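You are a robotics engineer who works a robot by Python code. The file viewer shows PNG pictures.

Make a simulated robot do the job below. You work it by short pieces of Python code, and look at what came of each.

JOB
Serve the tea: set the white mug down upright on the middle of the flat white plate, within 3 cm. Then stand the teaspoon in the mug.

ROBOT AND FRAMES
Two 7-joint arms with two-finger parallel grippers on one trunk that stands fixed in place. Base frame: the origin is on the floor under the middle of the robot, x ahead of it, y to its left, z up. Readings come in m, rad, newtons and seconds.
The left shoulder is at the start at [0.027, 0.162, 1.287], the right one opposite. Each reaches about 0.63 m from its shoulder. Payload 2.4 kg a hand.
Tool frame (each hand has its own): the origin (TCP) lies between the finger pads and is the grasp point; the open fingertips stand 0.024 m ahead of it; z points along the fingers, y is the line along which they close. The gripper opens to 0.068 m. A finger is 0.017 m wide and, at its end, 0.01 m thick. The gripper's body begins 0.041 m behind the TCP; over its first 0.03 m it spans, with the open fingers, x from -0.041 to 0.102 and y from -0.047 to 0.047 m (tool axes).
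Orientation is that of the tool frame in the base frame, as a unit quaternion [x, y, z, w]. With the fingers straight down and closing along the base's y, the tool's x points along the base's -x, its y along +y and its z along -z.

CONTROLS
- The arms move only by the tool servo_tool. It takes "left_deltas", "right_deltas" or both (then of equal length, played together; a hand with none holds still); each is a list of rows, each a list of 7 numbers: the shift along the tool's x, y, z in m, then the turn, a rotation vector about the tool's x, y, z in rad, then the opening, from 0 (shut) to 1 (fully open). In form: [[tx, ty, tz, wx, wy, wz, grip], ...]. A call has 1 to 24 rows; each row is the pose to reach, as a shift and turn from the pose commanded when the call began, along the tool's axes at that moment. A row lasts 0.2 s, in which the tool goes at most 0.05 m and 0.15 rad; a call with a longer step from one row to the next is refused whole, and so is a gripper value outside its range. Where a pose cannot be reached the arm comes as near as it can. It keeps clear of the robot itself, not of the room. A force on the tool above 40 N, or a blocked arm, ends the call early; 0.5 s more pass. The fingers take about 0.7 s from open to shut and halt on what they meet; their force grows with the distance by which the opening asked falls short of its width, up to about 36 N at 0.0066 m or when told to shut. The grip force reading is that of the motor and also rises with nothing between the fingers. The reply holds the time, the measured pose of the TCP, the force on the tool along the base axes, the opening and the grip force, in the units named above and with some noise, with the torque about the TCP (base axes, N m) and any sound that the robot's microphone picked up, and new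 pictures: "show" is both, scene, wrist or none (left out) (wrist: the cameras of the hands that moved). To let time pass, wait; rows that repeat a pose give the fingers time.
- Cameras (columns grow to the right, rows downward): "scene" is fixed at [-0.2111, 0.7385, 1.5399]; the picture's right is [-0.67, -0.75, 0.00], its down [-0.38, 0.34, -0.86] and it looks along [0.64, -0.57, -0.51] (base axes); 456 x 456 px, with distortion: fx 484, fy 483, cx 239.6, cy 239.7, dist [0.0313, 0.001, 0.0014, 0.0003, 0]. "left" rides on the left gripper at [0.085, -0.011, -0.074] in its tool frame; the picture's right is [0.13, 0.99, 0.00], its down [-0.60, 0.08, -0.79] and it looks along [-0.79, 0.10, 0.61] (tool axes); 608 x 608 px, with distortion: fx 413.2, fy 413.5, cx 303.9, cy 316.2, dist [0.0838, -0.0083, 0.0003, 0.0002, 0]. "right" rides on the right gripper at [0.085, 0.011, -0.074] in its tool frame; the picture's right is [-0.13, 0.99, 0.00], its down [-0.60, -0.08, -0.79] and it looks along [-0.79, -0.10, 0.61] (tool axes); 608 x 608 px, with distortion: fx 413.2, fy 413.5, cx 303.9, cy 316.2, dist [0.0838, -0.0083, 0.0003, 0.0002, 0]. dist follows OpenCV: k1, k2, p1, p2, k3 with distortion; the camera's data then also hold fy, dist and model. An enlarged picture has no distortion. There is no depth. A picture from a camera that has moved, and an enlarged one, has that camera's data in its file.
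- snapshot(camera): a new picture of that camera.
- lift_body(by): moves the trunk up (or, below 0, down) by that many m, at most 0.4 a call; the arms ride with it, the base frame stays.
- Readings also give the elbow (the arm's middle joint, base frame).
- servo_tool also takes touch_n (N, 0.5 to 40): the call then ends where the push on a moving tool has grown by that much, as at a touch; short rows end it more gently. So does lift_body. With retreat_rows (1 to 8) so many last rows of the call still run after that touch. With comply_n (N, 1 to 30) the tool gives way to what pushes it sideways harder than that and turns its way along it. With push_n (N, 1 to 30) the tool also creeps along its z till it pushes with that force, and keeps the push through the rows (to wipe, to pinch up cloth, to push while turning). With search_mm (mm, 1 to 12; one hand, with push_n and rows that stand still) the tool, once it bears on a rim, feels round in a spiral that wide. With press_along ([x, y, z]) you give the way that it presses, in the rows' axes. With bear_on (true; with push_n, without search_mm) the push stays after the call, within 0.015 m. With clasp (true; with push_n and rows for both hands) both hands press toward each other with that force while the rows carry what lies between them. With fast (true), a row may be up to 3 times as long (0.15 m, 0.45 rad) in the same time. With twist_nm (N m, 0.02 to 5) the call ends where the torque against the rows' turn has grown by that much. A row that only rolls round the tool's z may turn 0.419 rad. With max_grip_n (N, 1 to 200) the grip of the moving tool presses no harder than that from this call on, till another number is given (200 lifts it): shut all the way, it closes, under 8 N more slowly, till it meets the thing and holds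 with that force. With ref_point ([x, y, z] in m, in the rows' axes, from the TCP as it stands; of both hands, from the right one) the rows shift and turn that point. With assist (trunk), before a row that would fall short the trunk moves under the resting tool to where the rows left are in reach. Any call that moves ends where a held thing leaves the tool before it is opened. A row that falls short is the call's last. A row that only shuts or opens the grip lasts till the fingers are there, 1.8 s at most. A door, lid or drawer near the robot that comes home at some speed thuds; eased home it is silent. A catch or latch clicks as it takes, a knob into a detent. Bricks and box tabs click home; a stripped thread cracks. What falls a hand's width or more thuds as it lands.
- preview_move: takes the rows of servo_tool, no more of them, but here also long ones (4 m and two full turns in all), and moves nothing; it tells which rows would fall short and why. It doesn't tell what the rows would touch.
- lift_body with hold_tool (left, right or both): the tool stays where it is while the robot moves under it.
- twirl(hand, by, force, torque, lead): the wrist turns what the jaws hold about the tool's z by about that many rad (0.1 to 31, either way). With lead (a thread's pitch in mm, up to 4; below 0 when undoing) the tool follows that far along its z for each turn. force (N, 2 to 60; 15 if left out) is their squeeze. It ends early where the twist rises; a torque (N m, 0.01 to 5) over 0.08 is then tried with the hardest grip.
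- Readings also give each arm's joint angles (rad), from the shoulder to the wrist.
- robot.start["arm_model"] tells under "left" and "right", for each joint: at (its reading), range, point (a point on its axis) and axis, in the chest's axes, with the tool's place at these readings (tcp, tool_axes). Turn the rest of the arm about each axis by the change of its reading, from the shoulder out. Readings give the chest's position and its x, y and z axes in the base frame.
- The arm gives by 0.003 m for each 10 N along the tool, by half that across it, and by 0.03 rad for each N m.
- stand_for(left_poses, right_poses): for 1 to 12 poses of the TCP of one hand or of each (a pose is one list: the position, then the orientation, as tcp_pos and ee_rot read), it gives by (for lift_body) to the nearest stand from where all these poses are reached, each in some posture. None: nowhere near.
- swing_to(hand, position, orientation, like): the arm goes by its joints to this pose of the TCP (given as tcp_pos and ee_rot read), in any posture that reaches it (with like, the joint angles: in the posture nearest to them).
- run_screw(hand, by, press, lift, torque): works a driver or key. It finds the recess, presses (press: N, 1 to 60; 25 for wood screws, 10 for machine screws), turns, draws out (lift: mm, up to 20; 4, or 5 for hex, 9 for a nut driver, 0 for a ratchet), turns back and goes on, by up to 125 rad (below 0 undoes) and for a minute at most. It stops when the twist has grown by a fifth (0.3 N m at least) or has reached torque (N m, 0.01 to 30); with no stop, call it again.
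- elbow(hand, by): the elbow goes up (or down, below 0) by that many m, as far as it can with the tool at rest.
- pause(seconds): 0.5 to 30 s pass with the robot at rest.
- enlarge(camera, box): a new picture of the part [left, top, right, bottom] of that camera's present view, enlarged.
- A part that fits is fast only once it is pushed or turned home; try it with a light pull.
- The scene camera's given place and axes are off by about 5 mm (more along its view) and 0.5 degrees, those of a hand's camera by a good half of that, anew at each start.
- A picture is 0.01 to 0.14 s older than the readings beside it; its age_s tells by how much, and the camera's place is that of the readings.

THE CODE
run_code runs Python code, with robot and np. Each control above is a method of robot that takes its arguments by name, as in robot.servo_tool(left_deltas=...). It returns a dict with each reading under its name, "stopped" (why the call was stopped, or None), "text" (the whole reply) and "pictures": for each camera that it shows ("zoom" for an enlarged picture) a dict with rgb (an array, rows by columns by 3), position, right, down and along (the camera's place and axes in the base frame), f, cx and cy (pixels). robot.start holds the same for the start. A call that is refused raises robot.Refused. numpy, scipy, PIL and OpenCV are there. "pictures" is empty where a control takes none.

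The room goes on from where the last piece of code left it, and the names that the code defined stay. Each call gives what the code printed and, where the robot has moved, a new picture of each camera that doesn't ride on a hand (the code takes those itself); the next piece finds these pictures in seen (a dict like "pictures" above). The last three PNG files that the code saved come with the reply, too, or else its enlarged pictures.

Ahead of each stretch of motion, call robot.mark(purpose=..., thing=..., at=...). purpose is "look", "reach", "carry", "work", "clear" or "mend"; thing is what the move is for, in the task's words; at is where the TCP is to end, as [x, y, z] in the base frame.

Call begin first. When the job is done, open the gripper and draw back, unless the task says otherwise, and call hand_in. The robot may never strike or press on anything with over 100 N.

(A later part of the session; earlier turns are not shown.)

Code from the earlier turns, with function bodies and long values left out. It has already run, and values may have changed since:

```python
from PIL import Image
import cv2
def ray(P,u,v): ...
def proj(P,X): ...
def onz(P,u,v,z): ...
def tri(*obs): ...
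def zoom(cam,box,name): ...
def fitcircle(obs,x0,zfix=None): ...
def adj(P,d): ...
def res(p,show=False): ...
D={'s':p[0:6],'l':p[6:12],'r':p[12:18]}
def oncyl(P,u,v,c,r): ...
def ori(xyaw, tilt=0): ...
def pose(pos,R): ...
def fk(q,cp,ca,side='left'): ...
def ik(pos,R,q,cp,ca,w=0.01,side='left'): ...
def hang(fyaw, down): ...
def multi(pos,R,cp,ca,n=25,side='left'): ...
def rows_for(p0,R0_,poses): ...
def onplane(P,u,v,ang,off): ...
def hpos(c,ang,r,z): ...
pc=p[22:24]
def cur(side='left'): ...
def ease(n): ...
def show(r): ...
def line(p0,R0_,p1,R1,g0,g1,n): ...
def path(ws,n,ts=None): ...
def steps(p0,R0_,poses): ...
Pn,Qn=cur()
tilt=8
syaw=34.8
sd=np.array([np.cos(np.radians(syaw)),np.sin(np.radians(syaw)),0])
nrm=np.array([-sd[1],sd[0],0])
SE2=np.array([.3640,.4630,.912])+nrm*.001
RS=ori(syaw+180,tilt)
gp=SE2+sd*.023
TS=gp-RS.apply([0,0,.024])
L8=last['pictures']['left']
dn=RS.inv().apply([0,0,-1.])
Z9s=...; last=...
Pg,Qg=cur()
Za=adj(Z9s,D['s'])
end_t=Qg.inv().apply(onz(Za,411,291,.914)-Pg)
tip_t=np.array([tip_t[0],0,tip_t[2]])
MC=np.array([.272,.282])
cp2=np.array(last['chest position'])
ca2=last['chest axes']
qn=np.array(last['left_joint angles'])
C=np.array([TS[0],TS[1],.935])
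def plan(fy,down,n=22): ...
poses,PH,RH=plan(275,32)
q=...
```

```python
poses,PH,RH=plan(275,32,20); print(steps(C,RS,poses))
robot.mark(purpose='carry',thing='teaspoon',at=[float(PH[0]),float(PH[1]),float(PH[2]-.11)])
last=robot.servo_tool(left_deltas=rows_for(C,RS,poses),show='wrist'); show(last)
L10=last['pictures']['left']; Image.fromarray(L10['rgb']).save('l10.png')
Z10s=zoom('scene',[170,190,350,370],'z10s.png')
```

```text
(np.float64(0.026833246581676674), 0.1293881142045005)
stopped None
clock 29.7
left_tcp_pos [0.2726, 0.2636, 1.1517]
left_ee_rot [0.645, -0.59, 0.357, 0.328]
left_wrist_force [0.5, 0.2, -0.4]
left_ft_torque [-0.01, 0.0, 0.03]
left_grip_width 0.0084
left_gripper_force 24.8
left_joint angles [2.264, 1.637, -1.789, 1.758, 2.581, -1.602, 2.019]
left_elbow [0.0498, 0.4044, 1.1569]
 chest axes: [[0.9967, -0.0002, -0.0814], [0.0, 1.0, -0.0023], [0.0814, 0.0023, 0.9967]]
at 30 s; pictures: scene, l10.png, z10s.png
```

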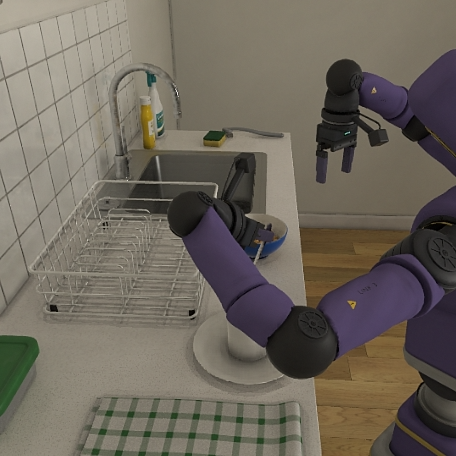

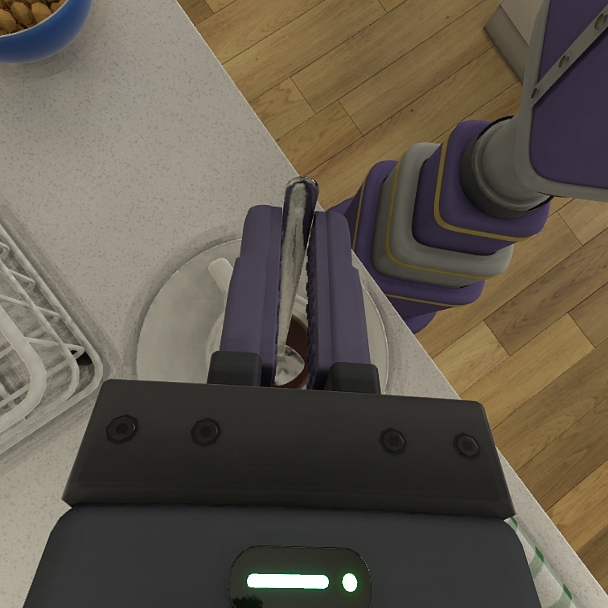

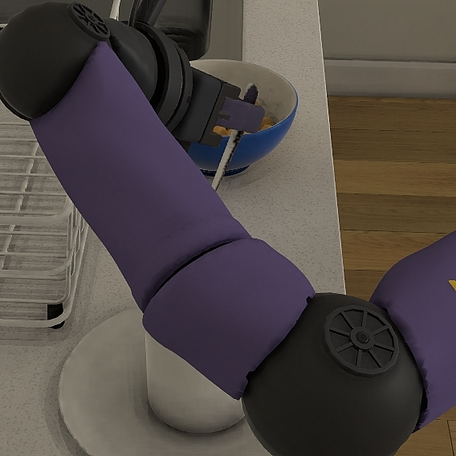

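```python
Pn,Qn=cur()
Z10=robot.enlarge(camera='left',box=[130,190,410,470])['pictures']['zoom']
def overlay(P,name,sets):
    im=P['rgb'].copy()
    for pts,col in sets:
        for u,v in proj(P,np.array(pts)): cv2.circle(im,(int(round(u)),int(round(v))),2,col,-1)
    Image.fromarray(im).save(name)
a=np.linspace(0,2*np.pi,36)
def ring(c,r,z): return np.stack([c[0]+r*np.cos(a),c[1]+r*np.sin(a),z+0*a],1)
sp=[Pn+Qn.apply(end_t*[1,0,1]+(tip_t-end_t*[1,0,1])*s) for s in np.linspace(0,1,8)]
sets=[(ring(MC,.04,1.011),(255,0,0)),(ring(pc,.099,.93),(0,0,255)),(sp,(0,255,0))]
overlay(Z10,'o1.png',sets); overlay(adj(Z10s,D['s']),'o2.png',sets+[(ring(MC,.038,.92),(255,255,0))])
print(sp[-1])
```

```text
[0.26958954 0.2952779  1.03595354]
at 30 s; pictures: o1.png, o2.png
```

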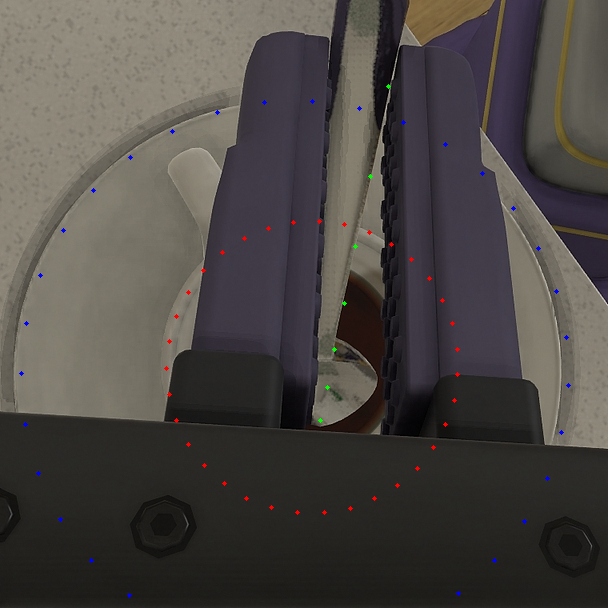

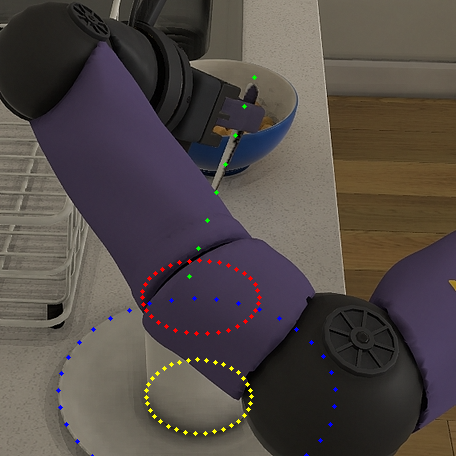

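```python
b=-np.array([np.cos(np.radians(275)),np.sin(np.radians(275))])
RI=hang(275,33); PI=np.r_[MC+b*.019+[.001,0],.938]-RI.apply(tip_t); print(PI)
rows=rows_for(PH,RH,line(PH,RH,PI,RI,0,0,7)); pv=robot.preview_move(left_deltas=rows)['text']; print(pv)
if pv.startswith('every'):
    last=robot.servo_tool(left_deltas=rows); show(last)
    if not last['stopped']:
        dn=RI.inv().apply([0,0,-1.])
        last=robot.servo_tool(left_deltas=[[float(v) for v in dn*.002*(i+1)]+[0,0,0,0] for i in range(9)],touch_n=1.8,show='wrist'); show(last)
        Pn,Qn=cur(); print('tip',Pn+Qn.apply(tip_t))
        Image.fromarray(last['pictures']['left']['rgb']).save('l11.png')
        Z11s=zoom('scene',[190,240,330,380],'z11s.png')
```

```text
[0.27429747 0.26716988 1.05315851]
every row is in reach
stopped None
clock 32.1
left_tcp_pos [0.2729, 0.2683, 1.0545]
left_ee_rot [0.649, -0.593, 0.352, 0.322]
left_wrist_force [-0.4, 0.5, -0.7]
left_ft_torque [0.02, -0.02, 0.02]
left_grip_width 0.0084
left_gripper_force 24.7
left_joint angles [2.051, 1.709, -1.955, 1.812, 2.501, -1.417, 1.7]
left_elbow [0.0337, 0.4013, 1.1452]
 chest axes: [[0.9967, -0.0002, -0.0812], [0.0, 1.0, -0.0023], [0.0812, 0.0023, 0.9967]]
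stopped stopped in row 9 (left hand): the force on the tool changed by as much as was asked; the commanded pose now lies on the row's line, as far along as the tool got
clock 34.3
left_tcp_pos [0.2741, 0.2669, 1.0402]
left_ee_rot [0.648, -0.594, 0.351, 0.322]
left_wrist_force [0.2, -0.7, -0.6]
left_ft_torque [0.02, 0.01, -0.01]
left_grip_width 0.0084
left_gripper_force 25.5
left_joint angles [2.016, 1.705, -1.983, 1.808, 2.501, -1.382, 1.649]
left_elbow [0.0365, 0.403, 1.1428]
 stopped in row 9 (left hand): the force on the tool changed by as much as was asked; the commanded pose now lies on the row's line, as far along as the tool got
tip [0.27111074 0.30085059 0.9250991 ]
at 34 s; pictures: scene, l11.png, z11s.png
```

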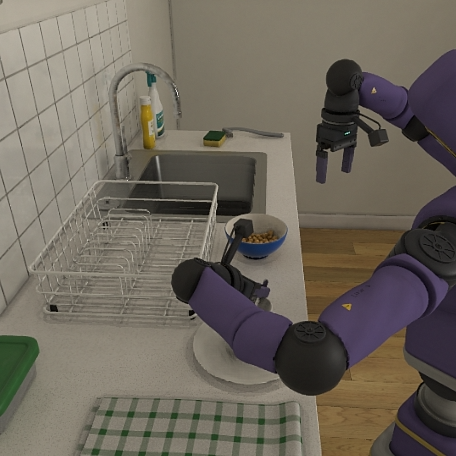

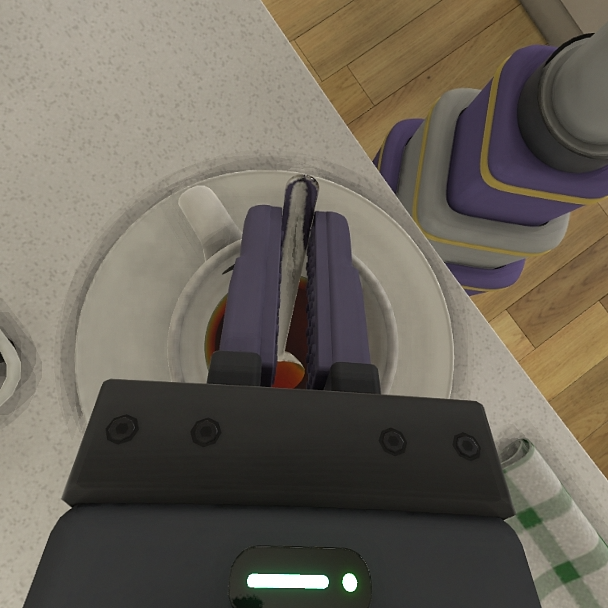

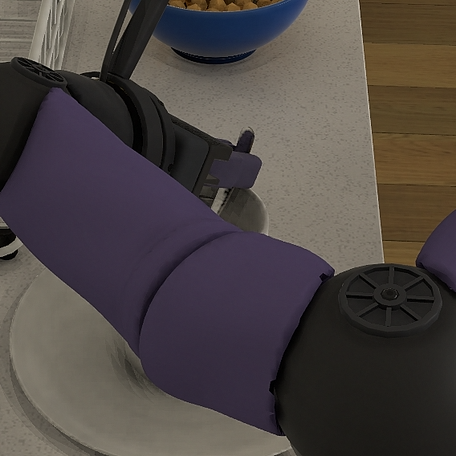

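```python
Pn,Qn=cur(); PE=Pn+Qn.apply([0,0,-.11])+[0,0,.03]
robot.mark(purpose='clear',thing='teaspoon',at=[float(v) for v in PE])
poses=[(Pn,Qn,.2),(Pn,Qn,.4),(Pn,Qn,.5)]+line(Pn,Qn,PE,Qn,.5,1,7)
rows=rows_for(Pn,Qn,poses); pv=robot.preview_move(left_deltas=rows)['text']; print(pv)
if pv.startswith('every'):
    last=robot.servo_tool(left_deltas=rows,show='wrist'); show(last); print(last['text'][-400:])
    L12=last['pictures']['left']; Image.fromarray(L12['rgb']).save('l12.png')
    Z12s=zoom('scene',[180,250,330,400],'z12s.png')
```

```text
every row is in reach
stopped None
clock 37.1
left_tcp_pos [0.2652, 0.3587, 1.1308]
left_ee_rot [0.649, -0.592, 0.352, 0.323]
left_wrist_force [-0.1, -0.6, -0.1]
left_ft_torque [0.01, 0.03, -0.01]
left_grip_width 0.0662
left_gripper_force 0.2
left_joint angles [2.122, 1.611, -1.719, 1.3, 2.517, -1.927, 1.714]
left_elbow [0.0538, 0.3991, 1.159]
 chest axes: [[0.9967, -0.0002, -0.0813], [0.0, 1.0, -0.0026], [0.0813, 0.0026, 0.9967]]

right_grip_width: 0.0681
right_gripper_force: 0.0
right_joint angles: [2.016, 0.19, -1.229, 1.426, -1.241, 2.009, -1.768]
right_elbow: [0.2582, -0.1832, 1.2515]
left joints allow a turn about the tool's z of: [4.712, -1.222]
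trunk travel left (down, up): [-0.369, 0.481]
chest position: [0.0241, 0.0027, 1.1551]
chest axes: [[0.9967, -0.0002, -0.0813], [0.0, 1.0, -0.0026], [0.0813, 0.0026, 0.9967]]
at 37 s; pictures: scene, l12.png, z12s.png
```

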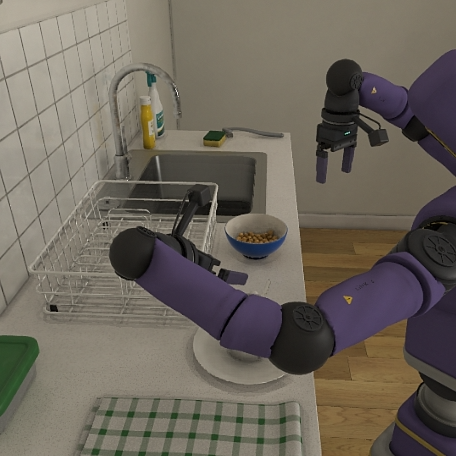

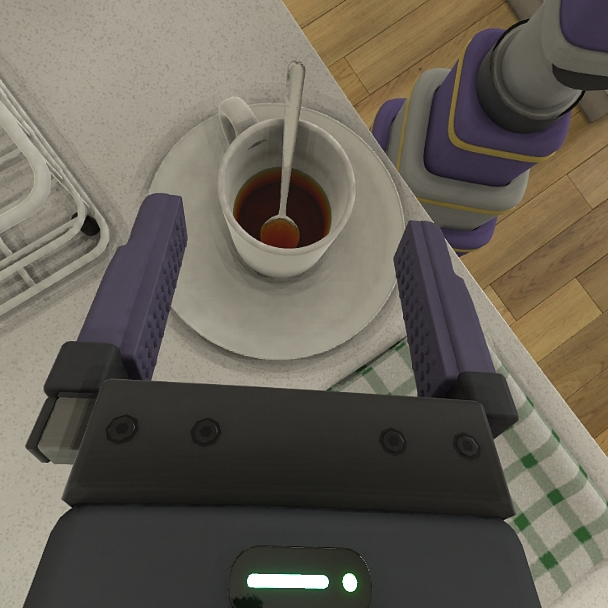

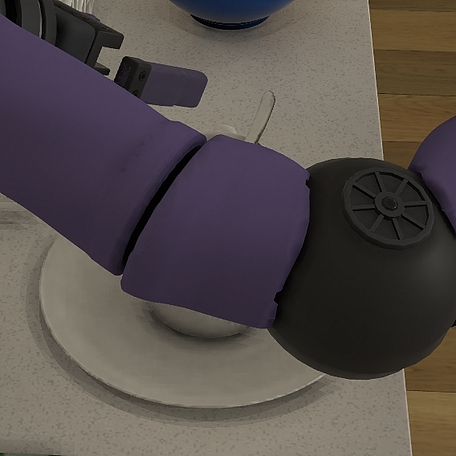

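```python
print('mug',fitcircle([(L12,[(218,190),(226,152),(255,124),(310,123),(340,146),(355,185),(346,218),(320,245),(285,256),(250,246),(227,222)])],[.27,.28,1.01,.04],zfix=1.011))
print('plate',fitcircle([(L12,[(150,190),(175,145),(210,118),(270,103),(330,117),(375,156),(400,205),(390,297),(345,343),(280,359),(220,346),(175,312)])],[.27,.28,.93,.1],zfix=.93))
Zf=zoom('left',[130,50,430,370],'zf.png')
```

```text
mug (array([0.27470277, 0.28221757, 1.00999587, 0.03931893]), array([-0.7, -0.8, -0. ,  0.5,  0.5,  0.5, -1. , -1.1,  0.6,  1.1,  0.5]))
plate (array([0.27447033, 0.2846534 , 0.93148114, 0.09867618]), array([-0. ,  0.3,  0.1,  0.3,  0.3, -1.2, -0.5,  1.2,  0.9, -0.9, -0.5,
        0.1]))
at 37 s; pictures: zf.png
```

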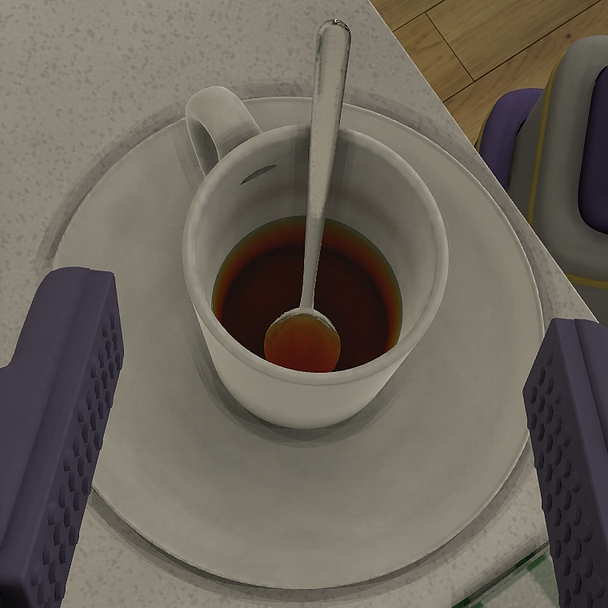

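Request:
hand_in()

```text
Handed in.
```

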